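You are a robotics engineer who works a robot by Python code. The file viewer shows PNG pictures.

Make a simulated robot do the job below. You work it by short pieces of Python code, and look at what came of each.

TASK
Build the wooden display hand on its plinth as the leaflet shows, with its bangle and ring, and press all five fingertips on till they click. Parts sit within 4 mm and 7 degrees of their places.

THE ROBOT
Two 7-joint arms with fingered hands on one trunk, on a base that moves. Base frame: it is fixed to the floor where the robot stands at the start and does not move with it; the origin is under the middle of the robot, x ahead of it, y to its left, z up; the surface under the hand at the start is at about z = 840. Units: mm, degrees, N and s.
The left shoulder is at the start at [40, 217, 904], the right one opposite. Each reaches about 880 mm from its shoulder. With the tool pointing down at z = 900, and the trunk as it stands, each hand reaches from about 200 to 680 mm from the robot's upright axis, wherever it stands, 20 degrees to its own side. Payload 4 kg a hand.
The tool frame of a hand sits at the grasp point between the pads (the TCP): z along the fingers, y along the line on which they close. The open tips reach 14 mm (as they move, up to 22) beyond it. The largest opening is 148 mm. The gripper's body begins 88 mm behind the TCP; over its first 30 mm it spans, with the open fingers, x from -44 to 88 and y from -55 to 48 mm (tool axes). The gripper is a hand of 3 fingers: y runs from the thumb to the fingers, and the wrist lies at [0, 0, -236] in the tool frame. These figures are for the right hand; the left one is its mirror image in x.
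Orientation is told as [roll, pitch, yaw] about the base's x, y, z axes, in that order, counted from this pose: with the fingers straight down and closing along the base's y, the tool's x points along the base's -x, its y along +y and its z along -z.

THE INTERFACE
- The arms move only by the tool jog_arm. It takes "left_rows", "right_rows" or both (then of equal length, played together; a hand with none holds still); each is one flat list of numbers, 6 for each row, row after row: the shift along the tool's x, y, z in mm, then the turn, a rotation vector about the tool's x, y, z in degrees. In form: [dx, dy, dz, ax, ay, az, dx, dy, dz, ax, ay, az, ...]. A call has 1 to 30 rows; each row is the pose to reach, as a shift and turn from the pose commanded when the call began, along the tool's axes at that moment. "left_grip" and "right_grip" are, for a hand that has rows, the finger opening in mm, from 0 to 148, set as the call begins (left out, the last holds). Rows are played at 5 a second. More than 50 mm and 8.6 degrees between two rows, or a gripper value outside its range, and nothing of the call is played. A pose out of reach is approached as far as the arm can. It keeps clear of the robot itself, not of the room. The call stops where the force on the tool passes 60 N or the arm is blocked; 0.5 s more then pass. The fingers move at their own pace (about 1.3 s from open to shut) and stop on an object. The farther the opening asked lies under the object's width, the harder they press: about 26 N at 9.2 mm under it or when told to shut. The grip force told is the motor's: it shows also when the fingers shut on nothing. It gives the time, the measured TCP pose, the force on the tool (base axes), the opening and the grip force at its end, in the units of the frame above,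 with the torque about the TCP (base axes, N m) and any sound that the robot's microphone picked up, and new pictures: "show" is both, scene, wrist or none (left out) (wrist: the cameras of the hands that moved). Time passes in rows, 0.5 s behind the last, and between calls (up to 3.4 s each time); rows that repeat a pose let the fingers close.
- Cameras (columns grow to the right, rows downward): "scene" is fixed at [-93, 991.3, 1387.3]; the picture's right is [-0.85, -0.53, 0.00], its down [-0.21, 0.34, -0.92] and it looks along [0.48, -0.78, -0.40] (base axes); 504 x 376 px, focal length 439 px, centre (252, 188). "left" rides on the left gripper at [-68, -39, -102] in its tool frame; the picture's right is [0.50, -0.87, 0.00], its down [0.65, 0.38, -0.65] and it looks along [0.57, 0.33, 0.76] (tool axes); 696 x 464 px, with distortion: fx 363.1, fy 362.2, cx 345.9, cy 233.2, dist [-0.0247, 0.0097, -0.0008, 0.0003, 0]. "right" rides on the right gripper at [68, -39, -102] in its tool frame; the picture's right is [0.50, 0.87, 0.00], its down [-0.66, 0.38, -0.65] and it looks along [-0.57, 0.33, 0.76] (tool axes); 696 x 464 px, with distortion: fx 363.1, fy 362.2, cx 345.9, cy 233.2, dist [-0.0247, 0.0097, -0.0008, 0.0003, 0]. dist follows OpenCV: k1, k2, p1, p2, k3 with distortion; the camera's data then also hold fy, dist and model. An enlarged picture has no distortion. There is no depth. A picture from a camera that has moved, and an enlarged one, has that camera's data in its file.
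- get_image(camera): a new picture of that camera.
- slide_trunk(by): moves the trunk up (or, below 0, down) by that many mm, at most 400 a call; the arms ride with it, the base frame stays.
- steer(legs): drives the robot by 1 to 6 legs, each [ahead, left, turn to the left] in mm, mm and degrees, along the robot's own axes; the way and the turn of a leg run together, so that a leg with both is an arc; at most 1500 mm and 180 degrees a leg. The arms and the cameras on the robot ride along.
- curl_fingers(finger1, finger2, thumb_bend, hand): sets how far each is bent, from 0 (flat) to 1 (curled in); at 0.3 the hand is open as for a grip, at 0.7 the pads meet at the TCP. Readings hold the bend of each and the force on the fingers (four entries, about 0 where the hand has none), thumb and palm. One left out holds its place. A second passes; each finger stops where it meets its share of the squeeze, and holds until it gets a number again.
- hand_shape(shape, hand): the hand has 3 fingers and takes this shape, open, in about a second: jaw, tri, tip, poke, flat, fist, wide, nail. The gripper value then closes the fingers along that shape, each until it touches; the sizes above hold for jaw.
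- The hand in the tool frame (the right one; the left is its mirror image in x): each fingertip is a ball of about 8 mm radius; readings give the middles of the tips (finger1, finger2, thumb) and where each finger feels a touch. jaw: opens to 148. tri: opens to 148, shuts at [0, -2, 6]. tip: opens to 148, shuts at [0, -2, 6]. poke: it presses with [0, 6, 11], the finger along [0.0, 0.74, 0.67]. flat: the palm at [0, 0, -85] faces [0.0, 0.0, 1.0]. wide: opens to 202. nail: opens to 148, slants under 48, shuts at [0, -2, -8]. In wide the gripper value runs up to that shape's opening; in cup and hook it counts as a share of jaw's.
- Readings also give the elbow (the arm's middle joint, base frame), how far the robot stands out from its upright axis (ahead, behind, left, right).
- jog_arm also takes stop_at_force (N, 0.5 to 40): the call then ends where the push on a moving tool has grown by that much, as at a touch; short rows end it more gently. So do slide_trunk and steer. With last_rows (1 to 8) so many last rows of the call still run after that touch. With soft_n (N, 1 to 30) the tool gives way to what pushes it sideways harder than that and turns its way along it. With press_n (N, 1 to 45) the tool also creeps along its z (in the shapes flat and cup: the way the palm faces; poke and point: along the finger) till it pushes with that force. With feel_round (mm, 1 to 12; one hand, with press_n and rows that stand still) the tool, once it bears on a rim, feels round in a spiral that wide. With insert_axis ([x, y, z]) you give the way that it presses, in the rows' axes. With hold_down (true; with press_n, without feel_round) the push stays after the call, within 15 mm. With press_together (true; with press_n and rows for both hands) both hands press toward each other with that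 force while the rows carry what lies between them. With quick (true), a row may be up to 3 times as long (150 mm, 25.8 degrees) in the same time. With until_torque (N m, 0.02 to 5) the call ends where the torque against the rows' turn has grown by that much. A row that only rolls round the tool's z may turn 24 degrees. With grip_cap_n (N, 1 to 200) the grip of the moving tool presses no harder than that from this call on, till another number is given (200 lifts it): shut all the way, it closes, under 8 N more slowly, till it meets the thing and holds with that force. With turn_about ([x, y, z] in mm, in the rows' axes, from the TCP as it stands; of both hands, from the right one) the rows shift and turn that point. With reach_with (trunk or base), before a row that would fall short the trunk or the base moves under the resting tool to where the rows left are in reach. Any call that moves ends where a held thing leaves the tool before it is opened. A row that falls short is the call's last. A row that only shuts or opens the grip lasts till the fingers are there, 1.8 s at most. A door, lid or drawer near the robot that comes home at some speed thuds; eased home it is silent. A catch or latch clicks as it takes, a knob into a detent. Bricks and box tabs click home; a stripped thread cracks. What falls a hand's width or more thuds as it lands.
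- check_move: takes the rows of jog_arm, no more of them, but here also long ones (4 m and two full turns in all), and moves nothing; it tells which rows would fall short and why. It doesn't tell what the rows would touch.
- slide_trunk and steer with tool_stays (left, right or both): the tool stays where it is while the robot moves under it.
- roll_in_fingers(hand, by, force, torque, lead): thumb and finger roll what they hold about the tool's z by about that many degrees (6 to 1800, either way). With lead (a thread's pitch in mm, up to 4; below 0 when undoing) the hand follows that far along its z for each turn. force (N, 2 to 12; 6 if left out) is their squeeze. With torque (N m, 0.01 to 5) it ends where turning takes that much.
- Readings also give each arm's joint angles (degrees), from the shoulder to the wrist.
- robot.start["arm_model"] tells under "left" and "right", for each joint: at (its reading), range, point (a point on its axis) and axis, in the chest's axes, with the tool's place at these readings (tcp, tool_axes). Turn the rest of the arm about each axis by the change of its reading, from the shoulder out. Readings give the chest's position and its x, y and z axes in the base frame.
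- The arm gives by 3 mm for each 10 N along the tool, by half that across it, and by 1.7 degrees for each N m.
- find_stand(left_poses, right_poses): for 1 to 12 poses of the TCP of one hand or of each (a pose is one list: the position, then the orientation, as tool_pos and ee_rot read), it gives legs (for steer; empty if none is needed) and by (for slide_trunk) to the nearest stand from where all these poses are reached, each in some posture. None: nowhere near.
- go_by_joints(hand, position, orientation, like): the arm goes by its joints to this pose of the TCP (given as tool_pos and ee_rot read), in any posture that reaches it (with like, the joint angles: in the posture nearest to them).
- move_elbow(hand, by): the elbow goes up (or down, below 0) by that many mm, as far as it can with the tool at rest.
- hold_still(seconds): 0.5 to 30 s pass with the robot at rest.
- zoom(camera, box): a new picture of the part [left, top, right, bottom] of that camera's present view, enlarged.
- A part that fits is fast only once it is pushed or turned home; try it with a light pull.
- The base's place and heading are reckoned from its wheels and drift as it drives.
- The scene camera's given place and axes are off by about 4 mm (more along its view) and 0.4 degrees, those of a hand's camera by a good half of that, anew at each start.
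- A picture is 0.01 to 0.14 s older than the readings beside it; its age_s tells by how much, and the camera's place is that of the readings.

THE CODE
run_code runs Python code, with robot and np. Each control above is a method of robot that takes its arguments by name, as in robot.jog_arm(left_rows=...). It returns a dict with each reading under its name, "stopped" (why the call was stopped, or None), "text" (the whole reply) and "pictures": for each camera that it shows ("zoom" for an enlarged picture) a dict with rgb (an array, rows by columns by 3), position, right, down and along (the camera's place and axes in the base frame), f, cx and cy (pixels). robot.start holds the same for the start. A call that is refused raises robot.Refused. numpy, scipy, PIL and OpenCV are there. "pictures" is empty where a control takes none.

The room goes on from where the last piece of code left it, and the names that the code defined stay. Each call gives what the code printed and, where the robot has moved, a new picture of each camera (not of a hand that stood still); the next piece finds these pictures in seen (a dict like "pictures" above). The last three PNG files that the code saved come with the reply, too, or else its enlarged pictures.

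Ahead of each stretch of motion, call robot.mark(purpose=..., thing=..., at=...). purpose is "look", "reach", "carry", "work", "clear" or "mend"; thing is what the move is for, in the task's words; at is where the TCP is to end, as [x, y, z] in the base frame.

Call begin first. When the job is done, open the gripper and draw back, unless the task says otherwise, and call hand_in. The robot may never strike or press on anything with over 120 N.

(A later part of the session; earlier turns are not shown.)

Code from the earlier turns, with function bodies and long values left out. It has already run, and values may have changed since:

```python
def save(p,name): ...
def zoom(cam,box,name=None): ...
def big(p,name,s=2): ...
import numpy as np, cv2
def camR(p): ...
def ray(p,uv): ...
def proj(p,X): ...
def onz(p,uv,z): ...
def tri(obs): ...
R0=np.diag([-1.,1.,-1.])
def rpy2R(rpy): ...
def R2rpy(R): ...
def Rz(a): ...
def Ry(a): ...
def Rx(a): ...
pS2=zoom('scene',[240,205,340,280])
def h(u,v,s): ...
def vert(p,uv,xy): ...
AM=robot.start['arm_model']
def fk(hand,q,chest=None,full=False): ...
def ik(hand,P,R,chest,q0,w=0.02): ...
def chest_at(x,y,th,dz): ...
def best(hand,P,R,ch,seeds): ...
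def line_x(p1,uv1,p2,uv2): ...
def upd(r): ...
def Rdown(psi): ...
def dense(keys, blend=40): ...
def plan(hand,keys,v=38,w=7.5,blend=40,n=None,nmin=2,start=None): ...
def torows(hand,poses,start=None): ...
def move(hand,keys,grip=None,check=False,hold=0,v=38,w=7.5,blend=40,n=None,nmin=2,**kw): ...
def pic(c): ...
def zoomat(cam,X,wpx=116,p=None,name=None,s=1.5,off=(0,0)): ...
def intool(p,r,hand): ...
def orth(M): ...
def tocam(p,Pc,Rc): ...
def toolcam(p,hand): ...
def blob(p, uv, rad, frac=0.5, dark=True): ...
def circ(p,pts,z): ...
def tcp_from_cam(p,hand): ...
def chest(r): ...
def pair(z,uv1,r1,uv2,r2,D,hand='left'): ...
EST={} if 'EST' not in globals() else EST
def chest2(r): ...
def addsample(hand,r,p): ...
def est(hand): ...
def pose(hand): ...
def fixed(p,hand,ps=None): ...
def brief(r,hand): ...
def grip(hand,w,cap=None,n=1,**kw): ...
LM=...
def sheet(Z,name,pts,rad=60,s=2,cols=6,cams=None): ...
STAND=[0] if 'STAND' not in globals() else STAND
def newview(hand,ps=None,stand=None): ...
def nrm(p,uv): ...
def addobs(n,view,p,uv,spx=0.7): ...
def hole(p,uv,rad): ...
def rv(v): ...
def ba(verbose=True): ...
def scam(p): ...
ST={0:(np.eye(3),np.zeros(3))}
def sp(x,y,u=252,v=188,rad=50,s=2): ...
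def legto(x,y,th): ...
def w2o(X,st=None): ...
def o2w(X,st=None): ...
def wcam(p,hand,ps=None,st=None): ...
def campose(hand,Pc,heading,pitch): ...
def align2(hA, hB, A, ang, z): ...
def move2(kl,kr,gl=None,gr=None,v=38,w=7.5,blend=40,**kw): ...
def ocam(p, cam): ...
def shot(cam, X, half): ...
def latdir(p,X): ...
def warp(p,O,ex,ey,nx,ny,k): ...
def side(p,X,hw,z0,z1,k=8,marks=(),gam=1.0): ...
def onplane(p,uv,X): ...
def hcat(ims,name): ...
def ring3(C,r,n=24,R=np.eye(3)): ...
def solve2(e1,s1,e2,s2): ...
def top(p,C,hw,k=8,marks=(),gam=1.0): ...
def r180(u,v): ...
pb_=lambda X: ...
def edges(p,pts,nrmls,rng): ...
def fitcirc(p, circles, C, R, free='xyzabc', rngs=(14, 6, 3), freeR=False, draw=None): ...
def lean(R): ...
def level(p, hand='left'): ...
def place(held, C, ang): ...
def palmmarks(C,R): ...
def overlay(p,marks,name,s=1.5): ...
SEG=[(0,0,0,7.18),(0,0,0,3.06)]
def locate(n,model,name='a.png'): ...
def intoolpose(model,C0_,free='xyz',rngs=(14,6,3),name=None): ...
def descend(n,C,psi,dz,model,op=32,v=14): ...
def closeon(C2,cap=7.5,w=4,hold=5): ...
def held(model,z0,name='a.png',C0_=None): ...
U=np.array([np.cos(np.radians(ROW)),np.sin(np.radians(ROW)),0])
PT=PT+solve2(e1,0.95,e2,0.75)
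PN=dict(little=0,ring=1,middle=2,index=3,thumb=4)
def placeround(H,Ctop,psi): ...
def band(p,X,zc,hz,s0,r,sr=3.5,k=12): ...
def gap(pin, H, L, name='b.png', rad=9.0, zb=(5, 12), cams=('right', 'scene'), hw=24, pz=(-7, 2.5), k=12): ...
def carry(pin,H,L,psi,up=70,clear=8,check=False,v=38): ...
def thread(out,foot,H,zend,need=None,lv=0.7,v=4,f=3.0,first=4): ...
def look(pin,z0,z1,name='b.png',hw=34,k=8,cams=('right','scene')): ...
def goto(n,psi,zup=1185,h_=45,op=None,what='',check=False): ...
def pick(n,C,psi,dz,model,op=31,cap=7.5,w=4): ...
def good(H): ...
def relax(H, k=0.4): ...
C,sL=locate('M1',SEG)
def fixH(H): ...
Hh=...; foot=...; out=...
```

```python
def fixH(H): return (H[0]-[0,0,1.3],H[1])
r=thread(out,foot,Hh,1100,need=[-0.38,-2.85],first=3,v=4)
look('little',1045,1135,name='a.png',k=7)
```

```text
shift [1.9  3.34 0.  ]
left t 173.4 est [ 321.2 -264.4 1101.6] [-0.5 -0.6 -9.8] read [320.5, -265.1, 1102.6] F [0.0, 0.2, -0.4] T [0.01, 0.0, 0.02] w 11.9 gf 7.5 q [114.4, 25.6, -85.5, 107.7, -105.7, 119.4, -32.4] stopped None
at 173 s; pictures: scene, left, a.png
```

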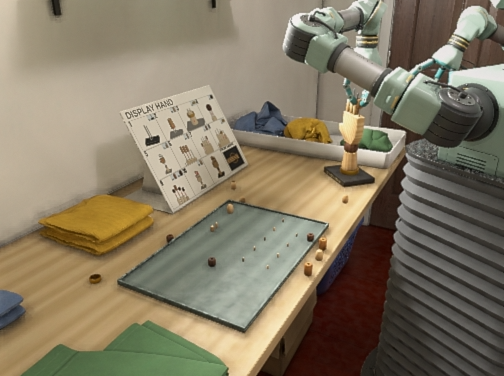

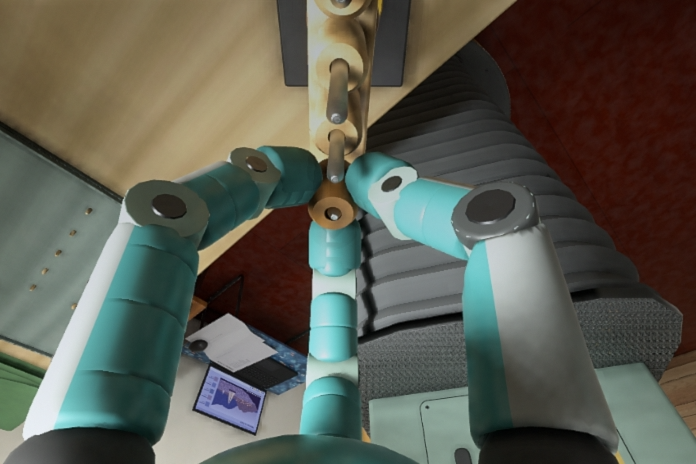

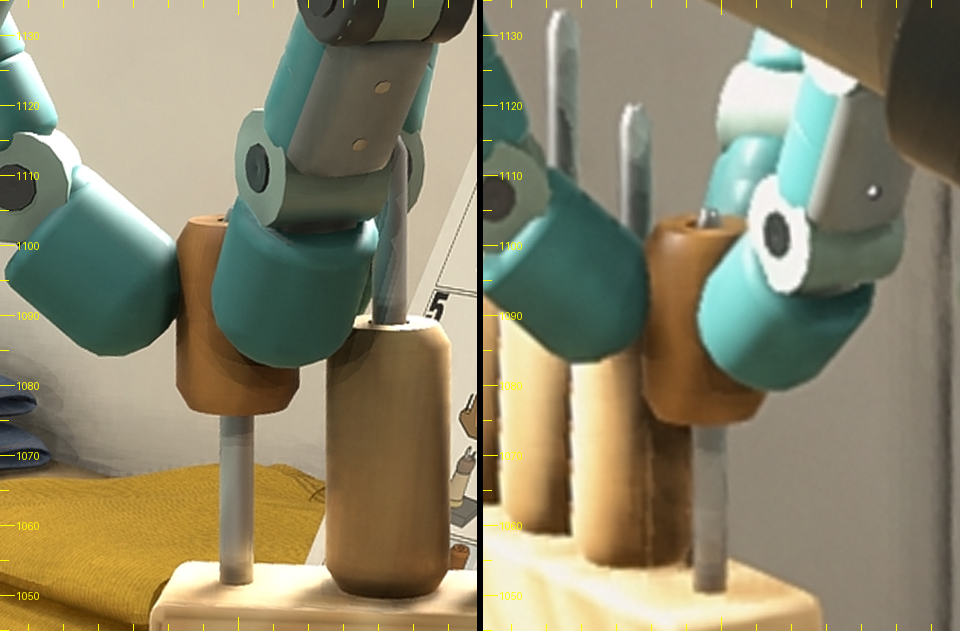

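```python
robot.mark(purpose='clear',thing='medium segment for the little finger',at=[320,-266,1180])
r=grip('left',34)
look('middle',1000,1135,k=5,hw=60)
ws=scam(pS2); print('rim outer top',[onz(ws,h(*uv,2),852).round(1) for uv in [(862,245),(700,432),(480,735)]],'edge',[onz(ws,h(*uv,2),839.6).round(1) for uv in [(1005,418),(748,750)]])
goto('M3',33,check=True)
```

```text
left t 174.6 est [ 321.2 -264.4 1101.6] [-0.5 -0.6 -9.9] read [320.7, -265.0, 1102.4] F [-0.1, 0.1, -0.6] T [0.01, 0.0, -0.03] w 32.5 gf 0.0 q [114.4, 25.6, -85.5, 107.7, -105.7, 119.4, -32.5] stopped None
   tips [[-21.7, 11.5, 6.4], [21.7, 12.1, 6.6], [-0.1, -25.4, 5.7]] [0.1, 0.1, 0.0, 0.0, 0.0, 0.0] [0.61, 0.61, 0.61]
rim outer top [array([261.4,  81.6, 852. ]), array([258.1, 182.2, 852. ]), array([246.3, 312.6, 852. ])] edge [array([207.8, 120.1, 839.6]), array([204.2, 272.3, 839.6])]
22 rows: every row is in reach
left fingertips at the last pose, as now bent (base frame): [[234.0, 289.0, 861.0], [198.0, 266.0, 861.0], [236.0, 246.0, 861.0]]
at 175 s; pictures: scene, left, b.png
```

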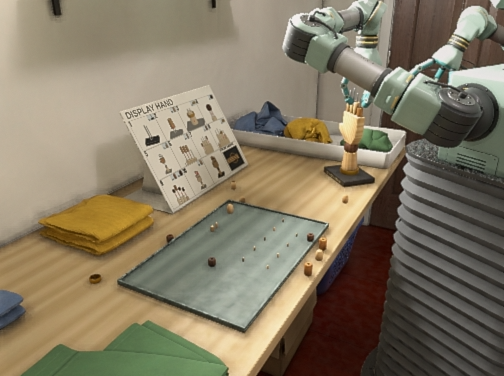

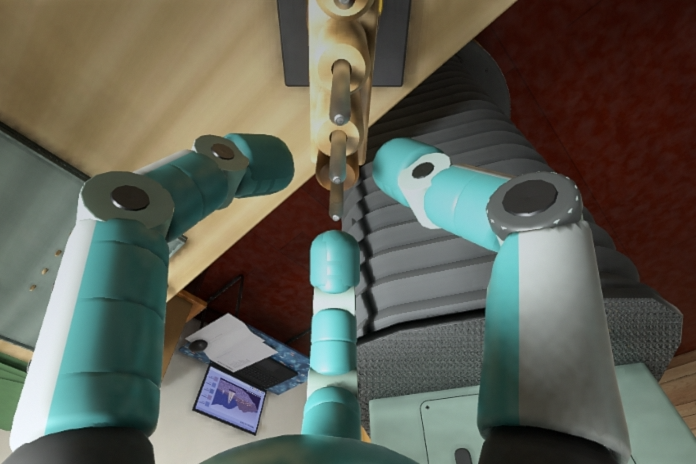

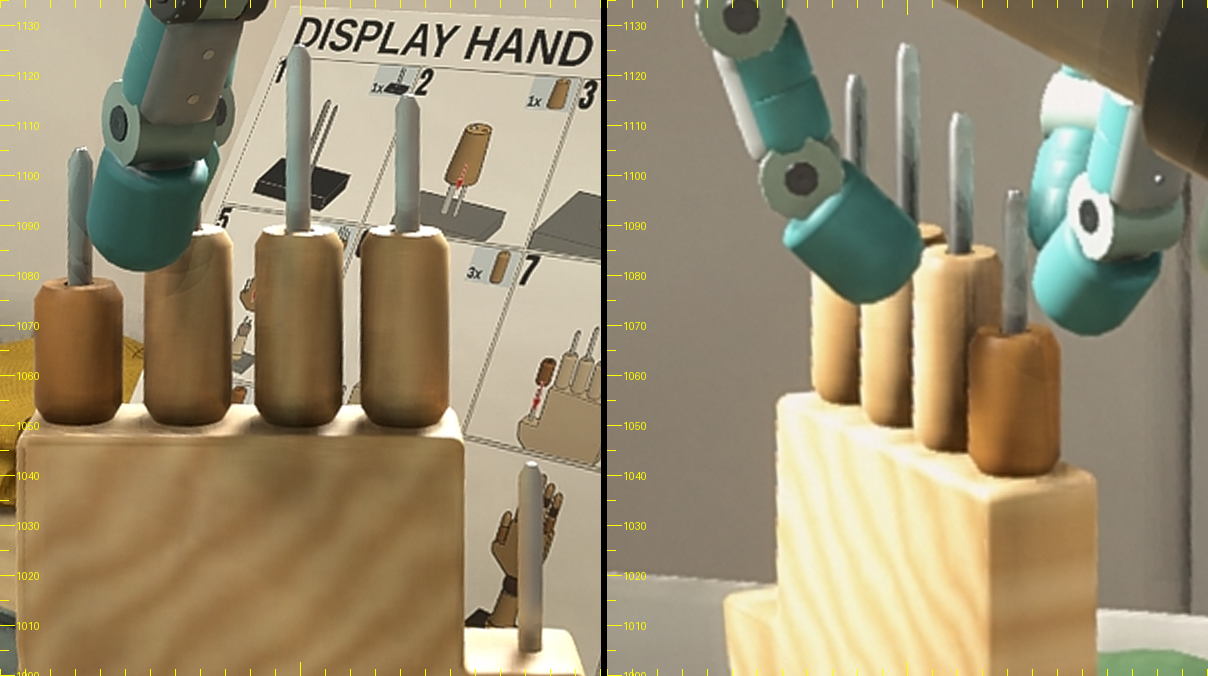

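```python
def move_tail(hand,keys,tail=(7,4,2.5,1.5),grip=None,check=False,v=38,w=7.5,blend=35,**kw):
    Pe,Re=keys[-1]; s=sum(tail); k2=list(keys[:-1])+[(np.array(Pe,float)+[0,0,s],Re)]
    ps=plan(hand,k2,v,w,blend)
    for t in tail: s-=t; ps.append((np.array(Pe,float)+[0,0,s],Re))
    assert len(ps)<=30,len(ps)
    a={hand+'_rows':torows(hand,ps)}
    if check: r=robot.check_move(**a); print(len(ps),'rows:',r['text']); return r
    if grip is not None: a[hand+'_grip']=grip
    r=upd(robot.jog_arm(**a,**kw)); brief(r,hand); print('   aim',np.round(Pe,1),'off',(EST[hand][0]-Pe).round(1),'elbow',r[hand+'_elbow']); return r
def goto(n,psi,zup=1185,h_=35,op=None,what='',check=False,via=None):
    P,R=EST['left']; g=w2o(LM[n]); psi0=R2rpy(R)[2]; t=g if via is None else np.array(via,float); d=(t-P)*[1,1,0]; dist=np.linalg.norm(d); d/=dist
    keys=[(np.r_[P[:2],zup],Rdown(psi0)),(np.r_[P[:2]+d[:2]*min(120,dist*.45),zup-8],Rdown(psi0+0.2*(psi-psi0)))]
    if via is not None: keys.append((t,Rdown(psi0+0.55*(psi-psi0)))); d=(g-t)*[1,1,0]; d/=np.linalg.norm(d)
    keys+=[(g-d*18+[0,0,h_+75],Rdown(psi0+0.94*(psi-psi0))),(g+[0,0,h_],Rdown(psi))]
    if check: return move('left',keys+[(g,Rdown(psi))],check=True)
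    robot.mark(purpose='reach',thing=what,at=[float(v) for v in g])
    return move_tail('left',keys,tail=(7,4,2),grip=op,blend=30)
goto('M3',33,via=[345,70,1080],check=True)
r=goto('M3',33,via=[345,70,1080],what='medium finger segment')
C,sL=locate('M3',SEG)
```

```text
23 rows: every row is in reach
left fingertips at the last pose, as now bent (base frame): [[234.0, 289.0, 861.0], [198.0, 266.0, 861.0], [236.0, 246.0, 861.0]]
left t 180.8 est [221.7 266.7 902.9] [ 0.1 -0.  32.6] read [221.9, 266.8, 903.2] F [-0.3, -0.3, -0.1] T [0.0, 0.02, -0.01] w 32.8 gf 0.0 q [105.7, 130.8, -96.5, 134.9, -138.2, 126.2, -74.2] stopped None
   aim [222.2 267.6 901.9] off [-0.5 -0.9  1. ] elbow [-34.8, 367.4, 1087.2]
M3 at [222.07 266.45 866.87] vs map [-0.12 -1.16  0.  ] res 0.11
at 181 s; pictures: scene, left, a.png
```

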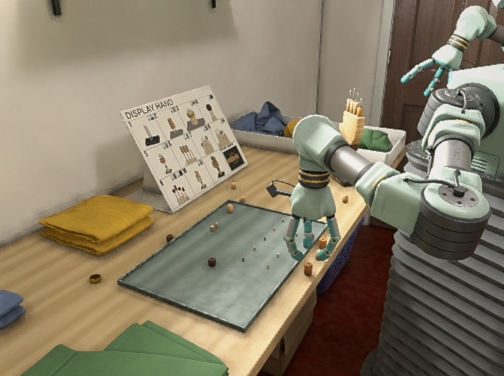

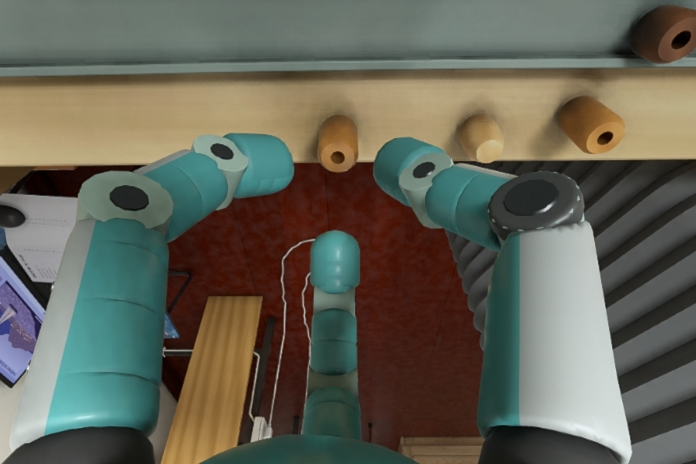

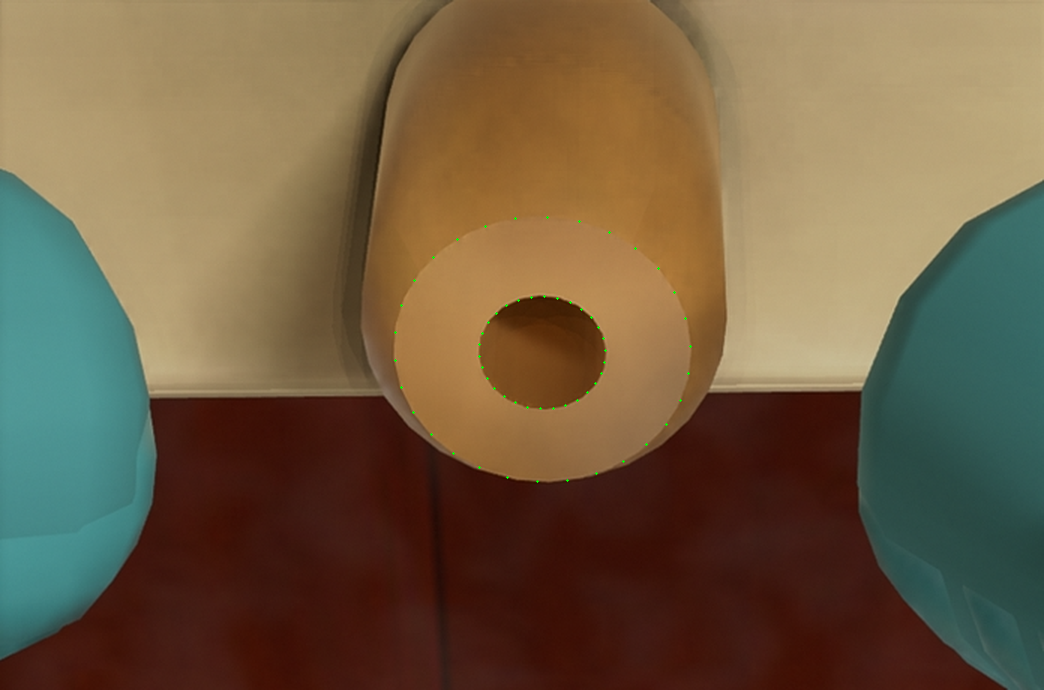

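```python
def carry(pin,H,L,psi,up=70,clear=9,check=False,v=38,via=None,ztop=None,off=(0,0,0)):
    X=PT[PN[pin]]+off; tg=placeround(H,X+[0,0,clear+L],psi); P,R=EST['left']
    psi0=R2rpy(R)[2]; t=P if via is None else np.array(via,float); d=(t-tg[0])*[1,1,0]; dist=np.linalg.norm(d); d/=dist
    zt=max(tg[0][2]+20,(PT[2][2] if ztop is None else ztop)+L+26)
    keys=[(P+[0,0,up],R)]
    if via is not None: keys.append((t,Rz(0.55*(psi0-psi))@tg[1]))
    keys+=[(np.r_[tg[0][:2]+d[:2]*min(110,dist*.55),zt+5],Rz(0.2*(psi0-psi))@tg[1]),(np.r_[tg[0][:2],zt],tg[1]),tg]
    if check: return move('left',keys+[(tg[0]-[0,0,35],tg[1])],check=True,v=v)
    r=move_tail('left',keys,v=v,blend=30); print('   ',r['left_finger forces']); return r
Hh=pick('M3',C,33,1.0,SEG,op=29)
if good(Hh): carry('thumb',relax(Hh,0.7),27,50,clear=36,via=[350,70,1090],check=True)
```

```text
left t 182.8 est [222.9 267.1 866.7] [ 0.1  0.  33.1] read [223.1, 267.2, 866.3] F [0.7, 0.2, 0.7] T [0.04, 0.01, -0.02] w 29.9 gf 0.2 q [109.2, 132.1, -105.5, 134.0, -141.9, 121.7, -72.4] stopped None
M3 at [222.5  266.94 866.87] vs map [ 0.31 -0.67  0.  ] res 0.1
part minus grasp centre [ 0.64 -0.49  0.14]
left t 184.6 est [224.  266.6 867. ] [ 0.1 -0.  33.1] read [223.7, 266.0, 866.2] F [0.0, 0.1, 0.0] T [0.03, 0.0, -0.01] w 13.9 gf 7.6 q [109.3, 131.9, -105.6, 134.0, -141.9, 121.6, -72.1] stopped None
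    [[-12.6, 7.7, 5.7], [11.9, 5.2, 5.6], [-0.4, -12.7, 4.4]] [6.7, 6.1, 0.0, 0.0, 6.2, 0.1] [0.66, 0.67, 0.66]
held top [1.28 1.27 1.62] lean [1.65 1.12] res 0.11
25 rows: every row is in reach
left fingertips at the last pose, as now bent (base frame): [[394.0, -311.0, 1066.0], [379.0, -331.0, 1065.0], [402.0, -334.0, 1066.0]]
at 185 s; pictures: scene, left, a.png
```

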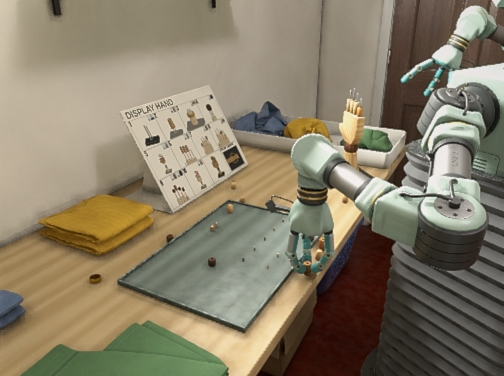

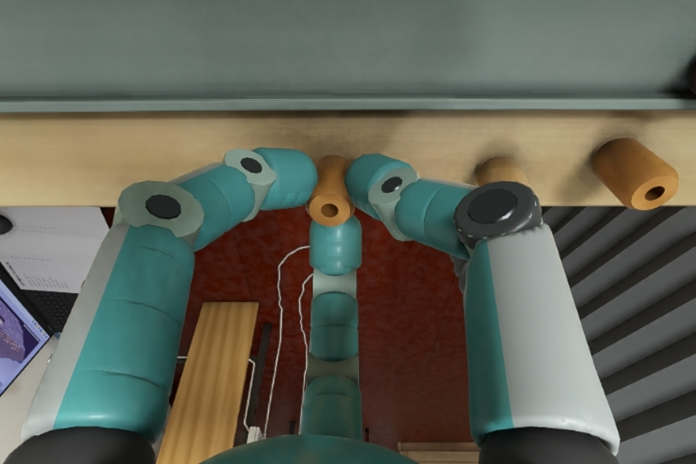

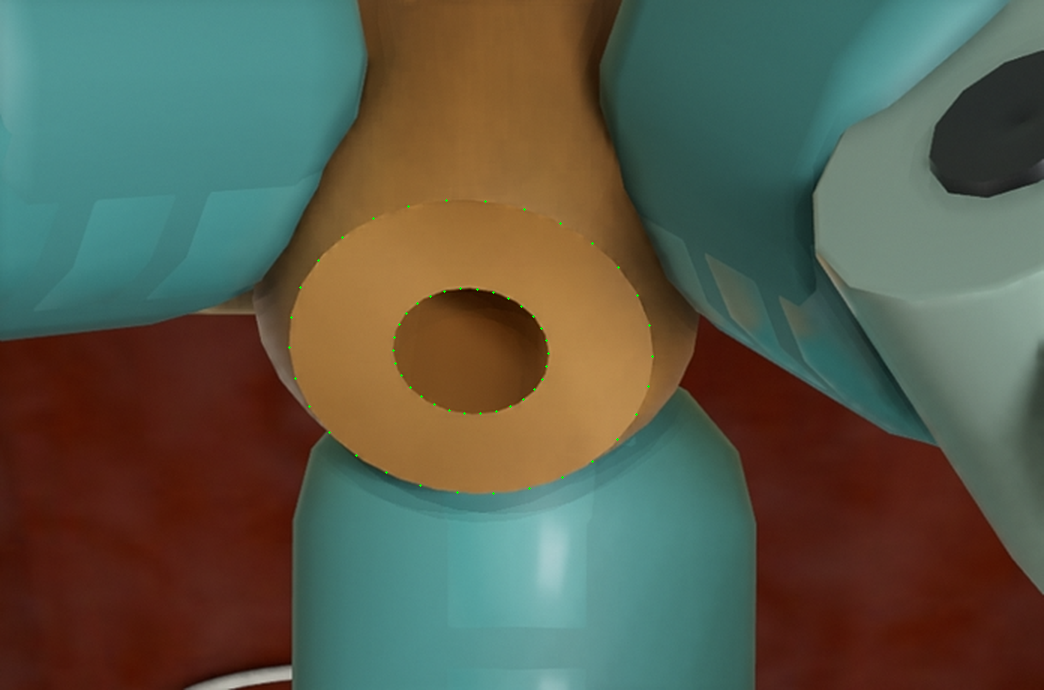

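```python
robot.mark(purpose='carry',thing='medium segment for the thumb',at=[float(PT[4][0]),float(PT[4][1]),1065])
r=carry('thumb',relax(Hh,0.7),27,50,clear=36,via=[350,70,1090],off=U*1.0)
Hh=fixH(held(SEG,5,C0_=Hh[0]))
def measure_pins(cam,names,zs):
    out={}
    for n,z in zip(names,zs):
        X=PT[PN[n]]; p=shot(cam,X+[0,0,z],[8,8,8]); out[n]=round(band(p,X,X[2]+z,2,0,2.5,3)[0],2)
    return out
print('right',measure_pins('right',['little','ring','middle','index','thumb'],[-6]*5))
print('scene',measure_pins('scene',['little','ring','middle','index'],[-6]*4))
look('thumb',1020,1125,hw=40,k=8)
```

```text
left t 191.4 est [ 392.4 -326.2 1106.4] [ 0.5 -1.2 50.5] read [392.2, -326.0, 1106.8] F [-0.9, 1.3, -0.4] T [0.03, -0.02, 0.01] w 13.5 gf 7.1 q [107.6, 15.4, -81.1, 82.9, -125.1, 135.2, 4.3] stopped None
   aim [ 389.5 -327.6 1104.8] off [2.9 1.5 1.6] elbow [377.5, -61.0, 1265.3]
    [7.0, 5.0, 0.0, 0.1, 6.1, 0.0]
held top [1.94 0.97 1.77] lean [1.4  0.92] res 0.11
right {'little': np.float64(-0.3), 'ring': np.float64(-0.38), 'middle': np.float64(-0.38), 'index': np.float64(-0.2), 'thumb': np.float64(-0.74)}
scene {'little': np.float64(-1.22), 'ring': np.float64(-0.5), 'middle': np.float64(0.3), 'index': np.float64(0.42)}
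at 191 s; pictures: scene, left, a.png, b.png
```

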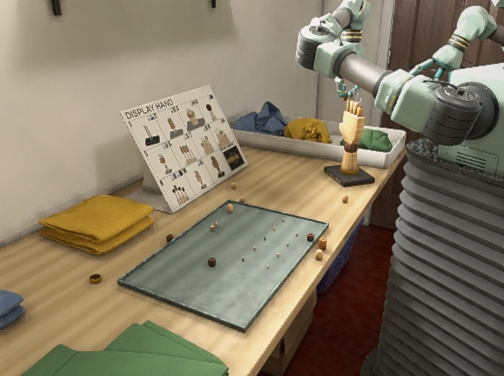

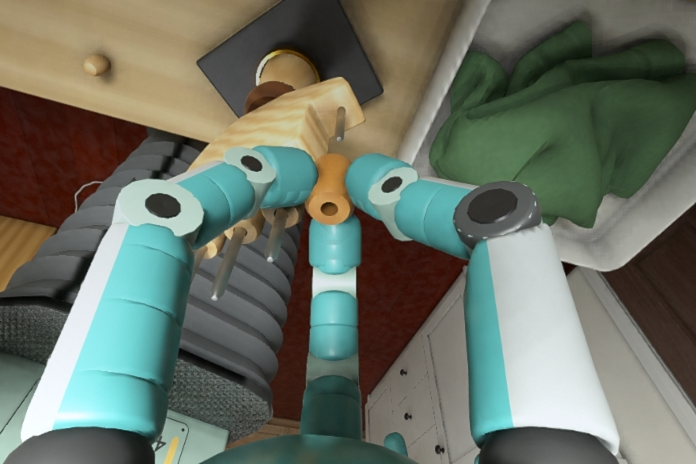

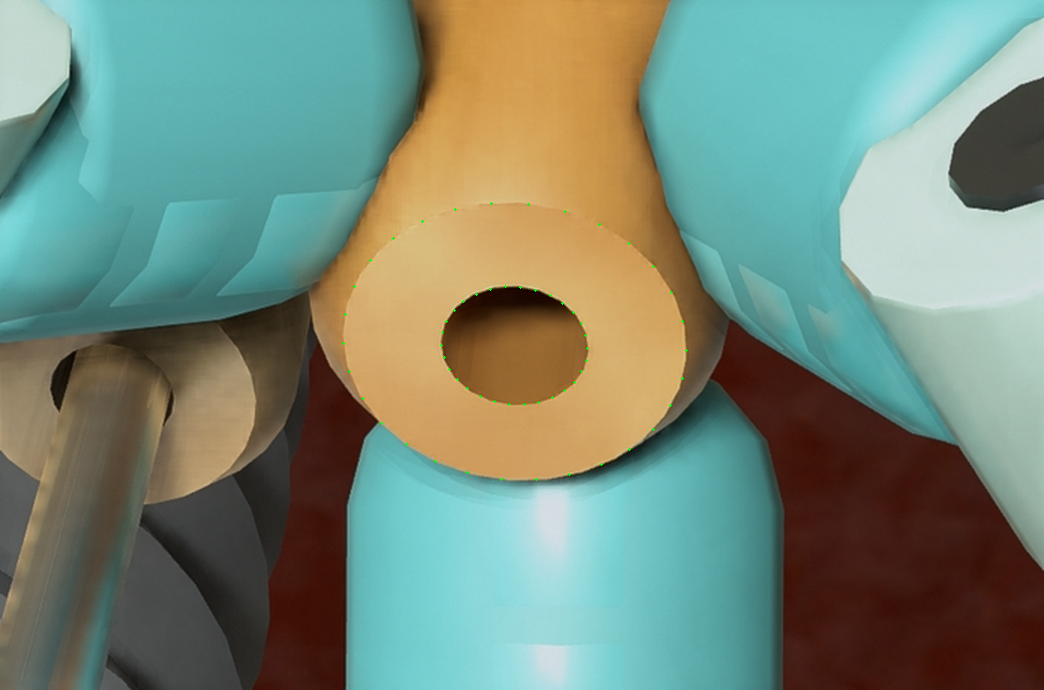

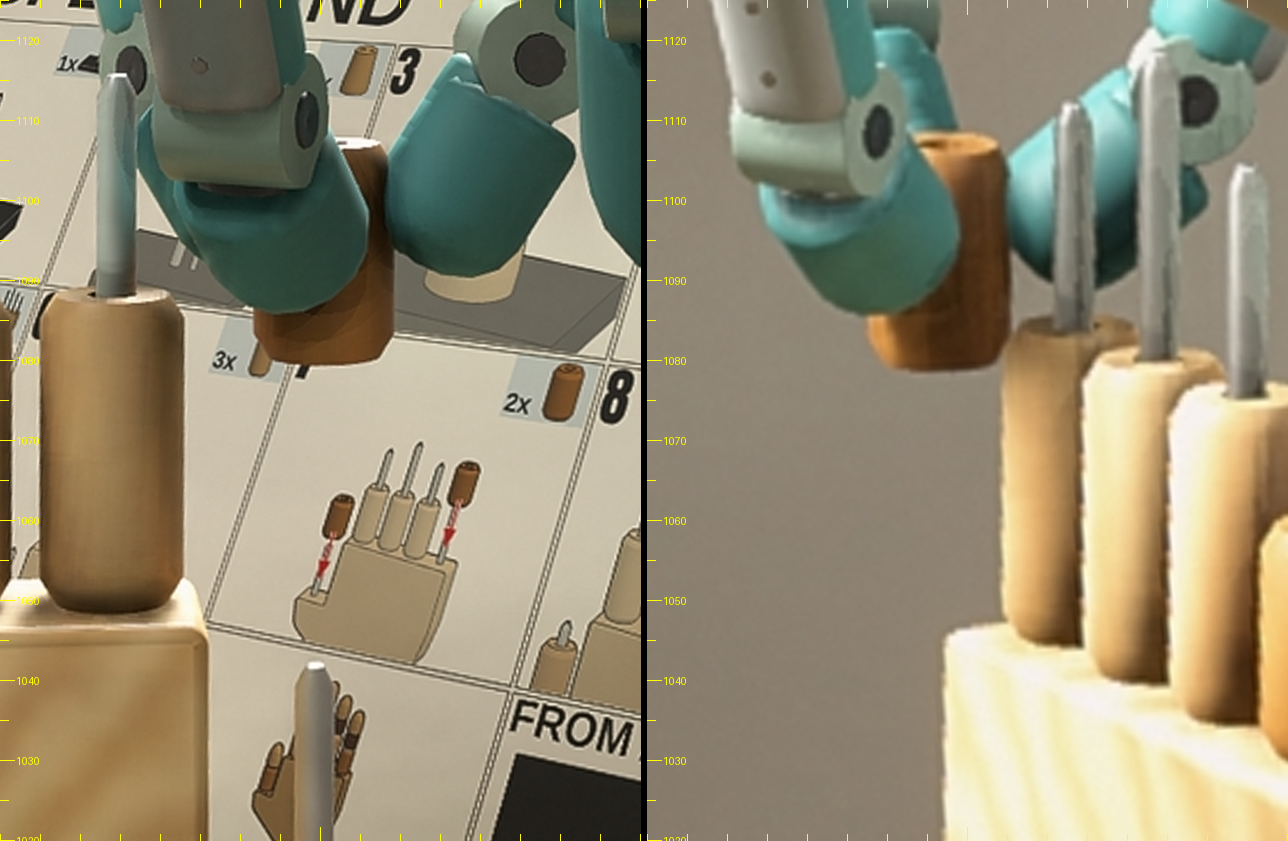

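```python
def pinL(pin,name='a.png',k=16,hw=8):
    X=PT[PN[pin]]; p=shot('left',X,[8,8,8]); I,_=top(p,X,hw,k*2); I.save(name); return p
p=pinL('thumb')
P,R=EST['left']; Rw=R@R0.T; Ct=P+Rw@Hh[0]; ax=Rw@Hh[1][:,2]; foot=Ct-27*ax; print(foot,foot-PT[4],np.degrees(ax[:2]))
e1=latdir(ocam(pic('right'),'right'),PT[4])[0]; e2=latdir(ocam(pic('scene'),'scene'),PT[4])[0]; print(solve2(e1,-1.25,e2,4.65))
```

```text
[ 393.021 -324.225 1079.94 ] [ 4.45   0.945 37.94 ] [-0.206  0.371]
[-4.2   -2.051  0.   ]
at 191 s; pictures: a.png
```

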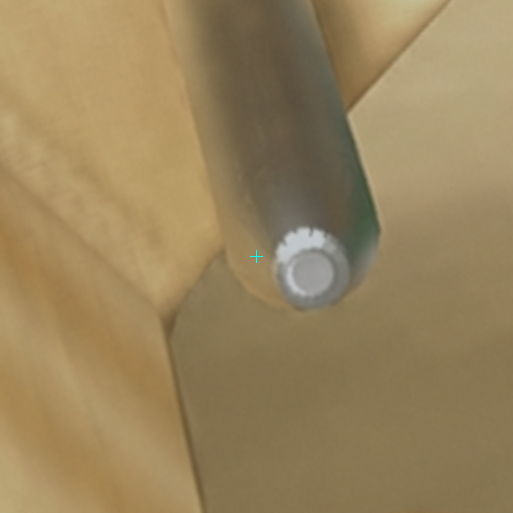

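```python
P,R=EST['left']; D=np.array([-4.4,-2.2,0])
r=move('left',[(P+D-[0,0,7],R),(P+D-[0,0,34.5],R)],v=4,blend=2,stop_at_force=2.5)
X=PT[4]
pR=shot('right',X+[0,0,10],[14,14,20]); pS=shot('scene',X+[0,0,10],[14,14,20])
print('right pin',band(pR,X,X[2]-6,2,0,2.5,3),'part',band(pR,X,X[2]+8,1.2,0,8.9))
I1=side(pR,X,26,1028,1078,14)[0]; I2=side(pS,X,26,1028,1078,14)[0]; hcat([I1,I2],'b.png')
print('scene',measure_pins('scene',['little','ring','middle','index'],[-6]*4))
```

```text
left t 194.1 est [ 388.  -328.6 1071.3] [ 0.6 -1.3 50.5] read [387.4, -329.1, 1070.5] F [-0.3, -0.7, -0.3] T [-0.01, -0.03, 0.04] w 13.4 gf 7.3 q [103.3, 15.8, -80.6, 86.7, -126.5, 132.4, 8.8] stopped None
right pin (np.float64(-0.739999999999998), np.float64(2.5), np.float64(34.14958335311546)) part (np.float64(-0.5999999999999974), np.float64(9.05), np.float64(3.677106077784661))
scene {'little': np.float64(-1.34), 'ring': np.float64(-0.5), 'middle': np.float64(2.92), 'index': np.float64(0.9)}
at 194 s; pictures: scene, left, b.png
```

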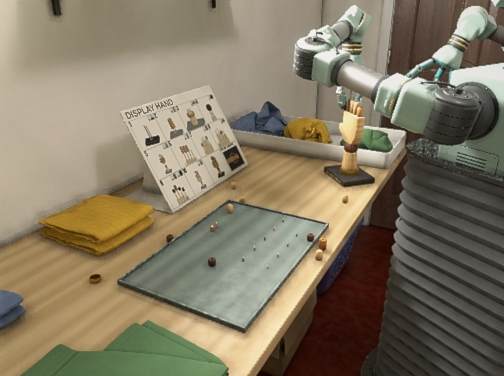

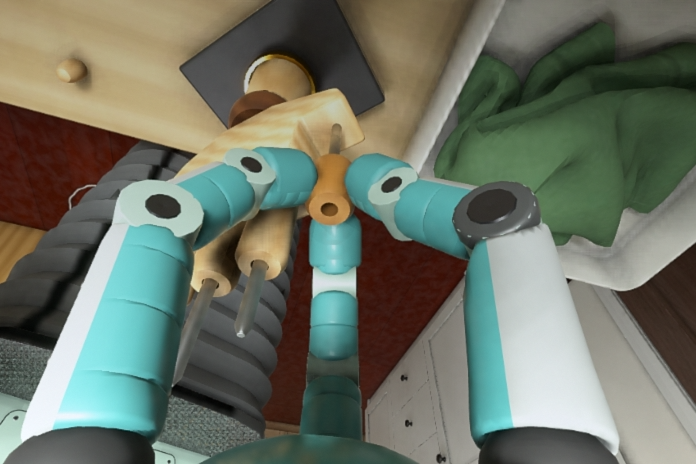

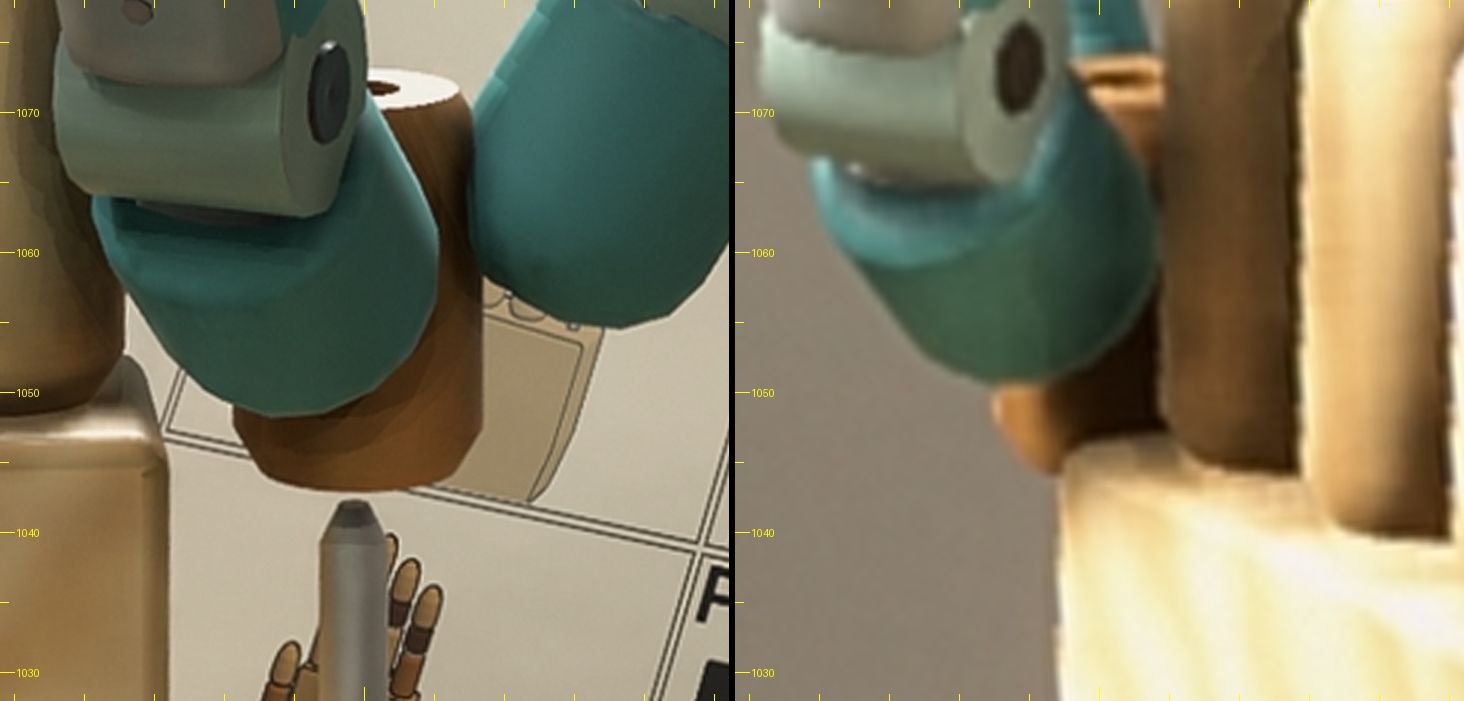

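```python
P,R=EST['left']; D=solve2(e1,-0.2,e2,0.1)
r=move('left',[(P+D-[0,0,12],R)],v=1.3,stop_at_force=2)
pR=shot('right',X+[0,0,10],[14,14,20]); pS=shot('scene',X+[0,0,10],[14,14,20])
I1=side(pR,X,26,1022,1072,14)[0]; I2=side(pS,X,26,1022,1072,14)[0]; hcat([I1,I2],'b.png'); print(r['left_finger forces'])
```

```text
left t 196.6 est [ 388.  -328.6 1060.8] [ 0.6 -1.3 50.3] read [388.8, -329.4, 1061.2] F [0.0, 0.4, 0.7] T [0.02, 0.0, -0.02] w 13.2 gf 7.4 q [102.1, 16.0, -80.6, 87.7, -126.9, 131.5, 9.7] stopped None
[8.3, 5.1, 0.0, 0.0, 6.4, 0.1]
at 197 s; pictures: scene, left, b.png
```

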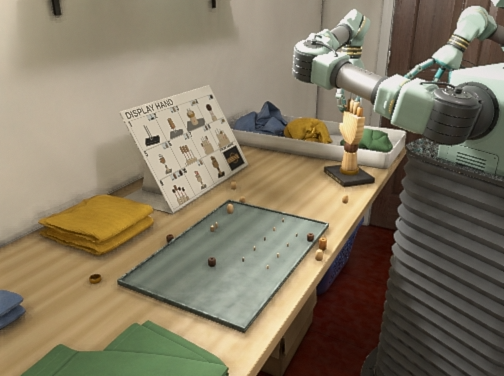

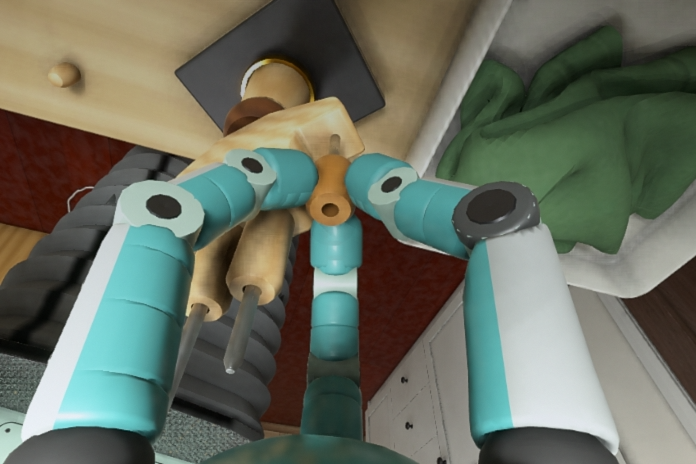

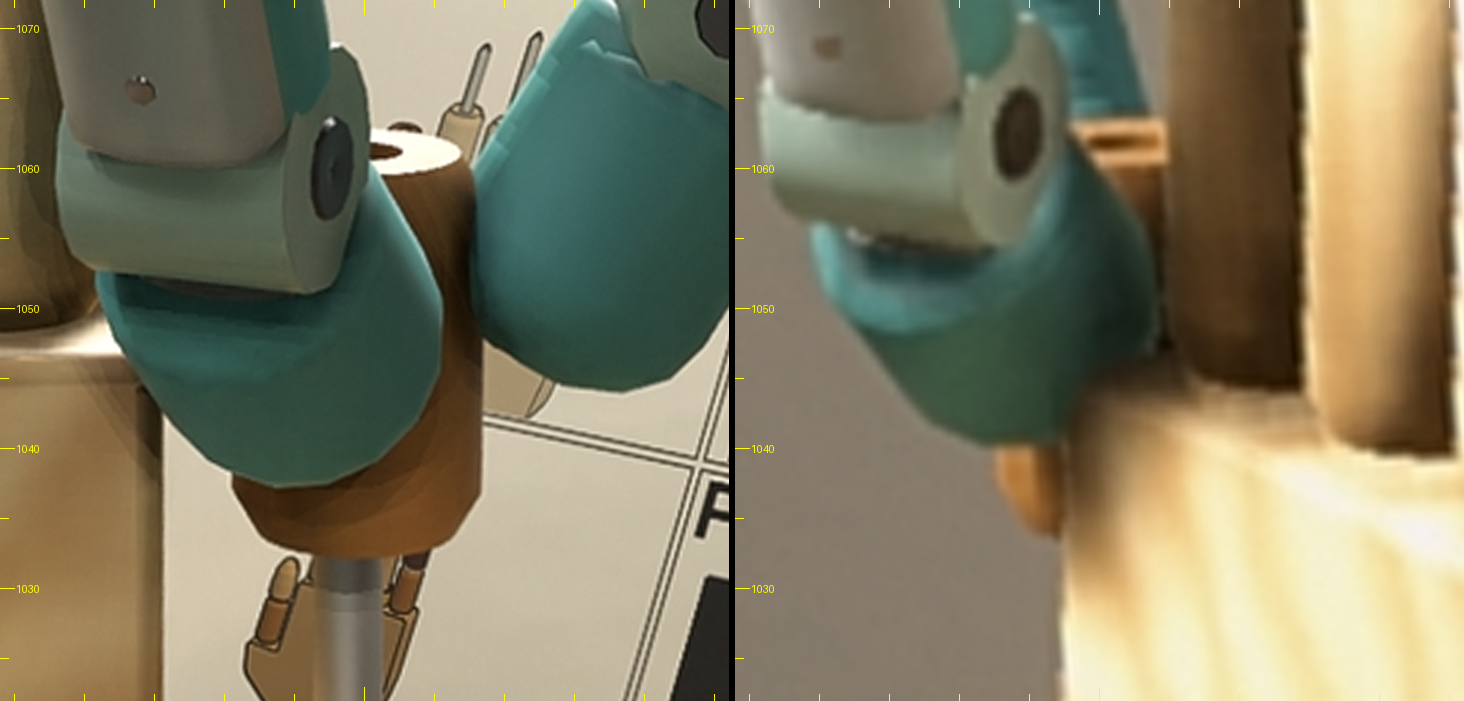

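```python
robot.mark(purpose='clear',thing='medium segment for the thumb',at=[388,-328,1180])
r=grip('left',36)
look('middle',990,1135,k=5,hw=70)
```

```text
left t 198.3 est [ 388.  -328.4 1060.7] [ 0.6 -1.2 50.4] read [388.7, -329.3, 1061.0] F [0.1, 0.3, -0.8] T [-0.01, -0.01, -0.05] w 36.3 gf 0.2 q [102.1, 16.0, -80.6, 87.7, -126.9, 131.5, 9.8] stopped None
   tips [[-24.0, 14.6, 6.2], [22.6, 13.4, 6.1], [-0.3, -25.2, 6.2]] [0.2, 0.1, 0.1, 0.0, 0.0, 0.0] [0.59, 0.6, 0.6]
at 198 s; pictures: scene, left, b.png
```

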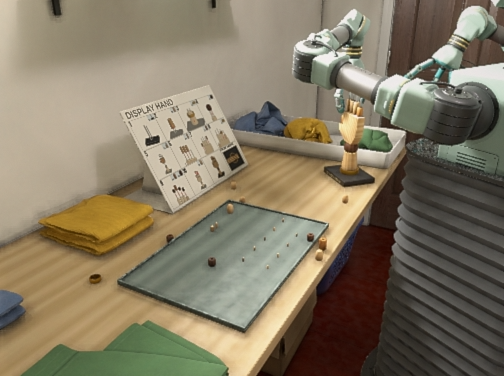

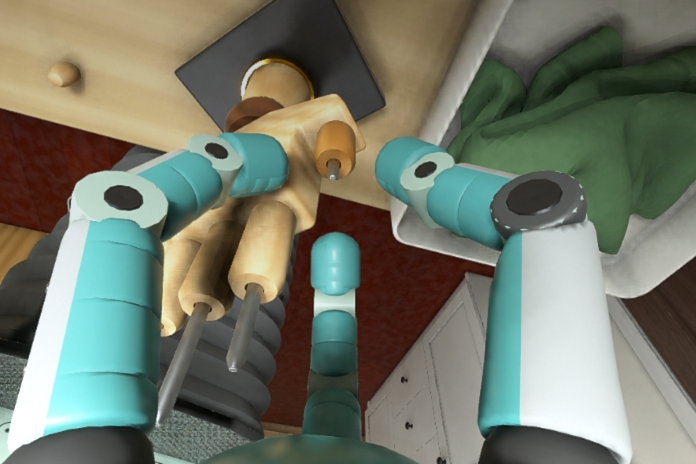

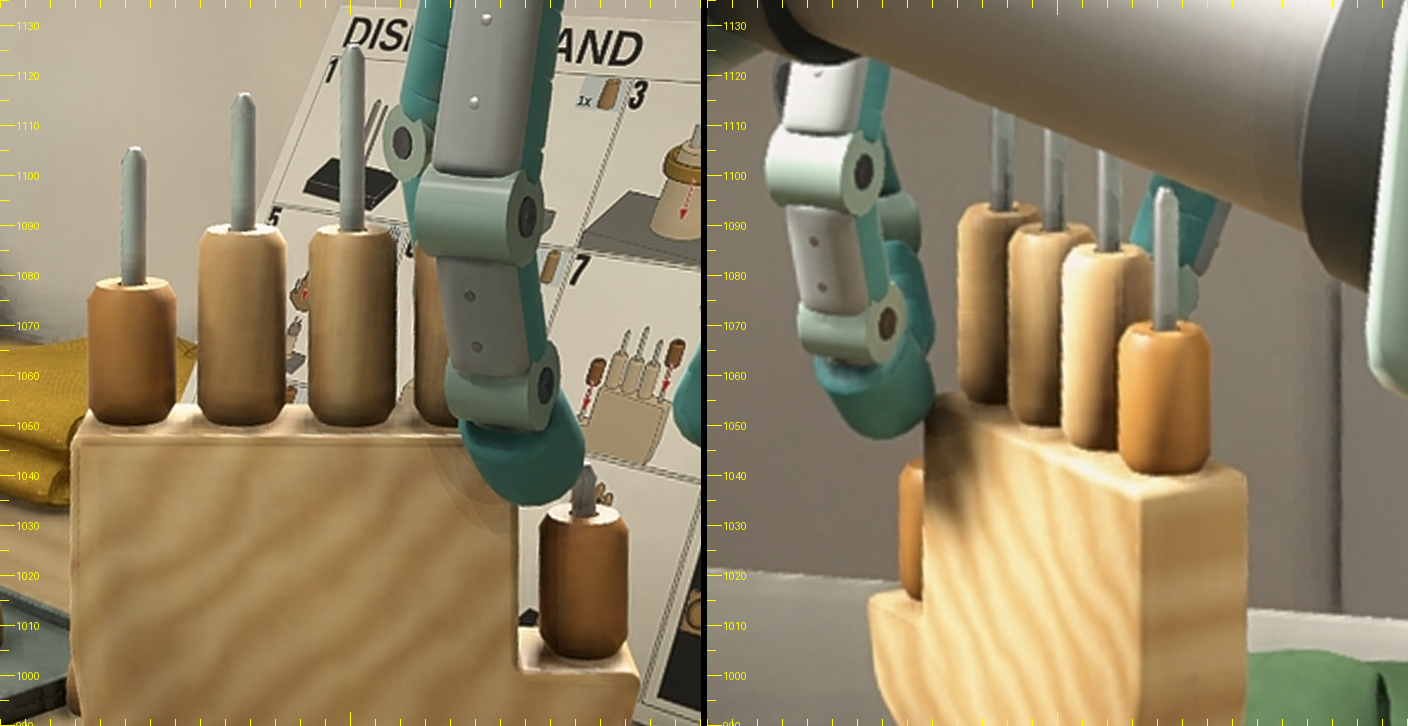

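```python
for q4 in (2,8,15,140,142,144):
    q=np.array(AM['left']['at']); q[3]=q4; pts_=fk('left',q,None,True)[2]; print(q4,np.linalg.norm(pts_[5]-pts_[1]).round(1))
for st in [(-85,-172,-23.4,250),(-100,-178,-23.4,290),(-108,-172,-23.4,290),(-105,-165,-23.4,310),(-115,-150,-23.4,300)]:
    ch=chest_at(*st); sh=ch[0]+ch[1]@[37+3,215.8,0]; print(st,sh.round(0))
    print('   ',{n:(int(np.linalg.norm(w2o(LM[n])+[0,0,233]-sh)),int(np.linalg.norm(w2o(LM[n])+[0,0,236+35]-sh))) for n in ['M2','DC','T4','T5','DA','T1']})
```

```text
2 643.9
8 645.6
15 645.4
140 288.3
142 278.7
144 269.0
(-85, -172, -23.4, 250) [  37.   10. 1154.]
    {'M2': (253, 248), 'DC': (279, 273), 'T4': (275, 269), 'T5': (281, 276), 'DA': (612, 609), 'T1': (577, 574)}
(-100, -178, -23.4, 290) [  22.    4. 1194.]
    {'M2': (280, 269), 'DC': (305, 295), 'T4': (300, 290), 'T5': (302, 292), 'DA': (633, 628), 'T1': (597, 592)}
(-108, -172, -23.4, 290) [  14.   10. 1194.]
    {'M2': (283, 272), 'DC': (309, 299), 'T4': (302, 291), 'T5': (312, 302), 'DA': (637, 632), 'T1': (605, 600)}
(-105, -165, -23.4, 310) [  17.   17. 1214.]
    {'M2': (284, 271), 'DC': (310, 298), 'T4': (302, 290), 'T5': (319, 307), 'DA': (634, 628), 'T1': (606, 600)}
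(-115, -150, -23.4, 300) [   7.   32. 1204.]
    {'M2': (281, 269), 'DC': (309, 298), 'T4': (297, 285), 'T5': (330, 319), 'DA': (634, 628), 'T1': (615, 610)}
at 198 s; pictures: none, as the robot has not moved
```

```python
r=upd(robot.slide_trunk(by=50)); brief(r,'left'); brief(r,'right')
P,R=EST['left']
robot.mark(purpose='reach',thing='ring',at=[588,520,860])
r=move('left',[(np.r_[P[:2],1190],Rdown(50)),([420,-200,1180],Rdown(45)),([500,170,1040],Rdown(30))],v=42,blend=30); print(r['left_elbow'])
leg=legto(-97,150,-23.4); print(leg)
r=upd(robot.steer(legs=[leg])); STAND[0]=4; ST[4]=ST[3]
brief(r,'left'); brief(r,'right'); print(r['robot x, y, heading'],r['chest position'])
```

```text
left t 199.7 est [ 388.3 -328.3 1109.1] [ 0.6 -1.2 50.4] read [389.2, -328.2, 1109.4] F [-0.1, -0.3, -1.1] T [0.03, 0.01, 0.0] w 35.5 gf 0.1 q [102.1, 16.0, -80.3, 87.4, -127.3, 132.0, 9.2] stopped None
right t 199.7 est [ 192.1 -522.6 1145.6] [ 14.7 -23.6   0.7] read [193.1, -523.0, 1146.1] F [-0.1, 0.2, -0.7] T [-0.03, 0.05, 0.0] w 147.5 gf 0.1 q [105.0, 64.8, -72.7, 128.5, -100.7, 98.9, 100.9] stopped None
left t 204.6 est [ 499.5  169.6 1041. ] [ 0.  -0.1 29.9] read [499.4, 169.3, 1040.9] F [0.6, -0.3, 0.1] T [0.04, -0.02, -0.01] w 35.5 gf 0.1 q [111.5, 80.4, -100.6, 92.8, -129.9, 124.9, -68.1] stopped None
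[256.4, 304.3, 1225.1]
[-139.2, 290.5, 0.1]
left t 207.3 est [ 483.7  493.  1041.1] [-0.   0.1 30. ] read [485.1, 492.0, 1041.1] F [-0.4, -0.3, 0.1] T [-0.01, -0.02, -0.01] w 35.5 gf 0.1 q [111.5, 80.4, -100.6, 92.7, -129.9, 125.0, -68.1] stopped None
right t 207.3 est [ 179.  -198.8 1147.4] [ 14.6 -23.6   0.9] read [178.9, -199.6, 1147.3] F [-1.0, -0.1, -0.4] T [-0.04, -0.04, 0.02] w 147.5 gf 0.1 q [104.8, 64.9, -72.8, 128.4, -100.8, 98.8, 100.7] stopped None
[-100.4, 147.8, -23.1] [-96.5, 150.9, 1198.7]
at 207 s; pictures: scene, right, left
```

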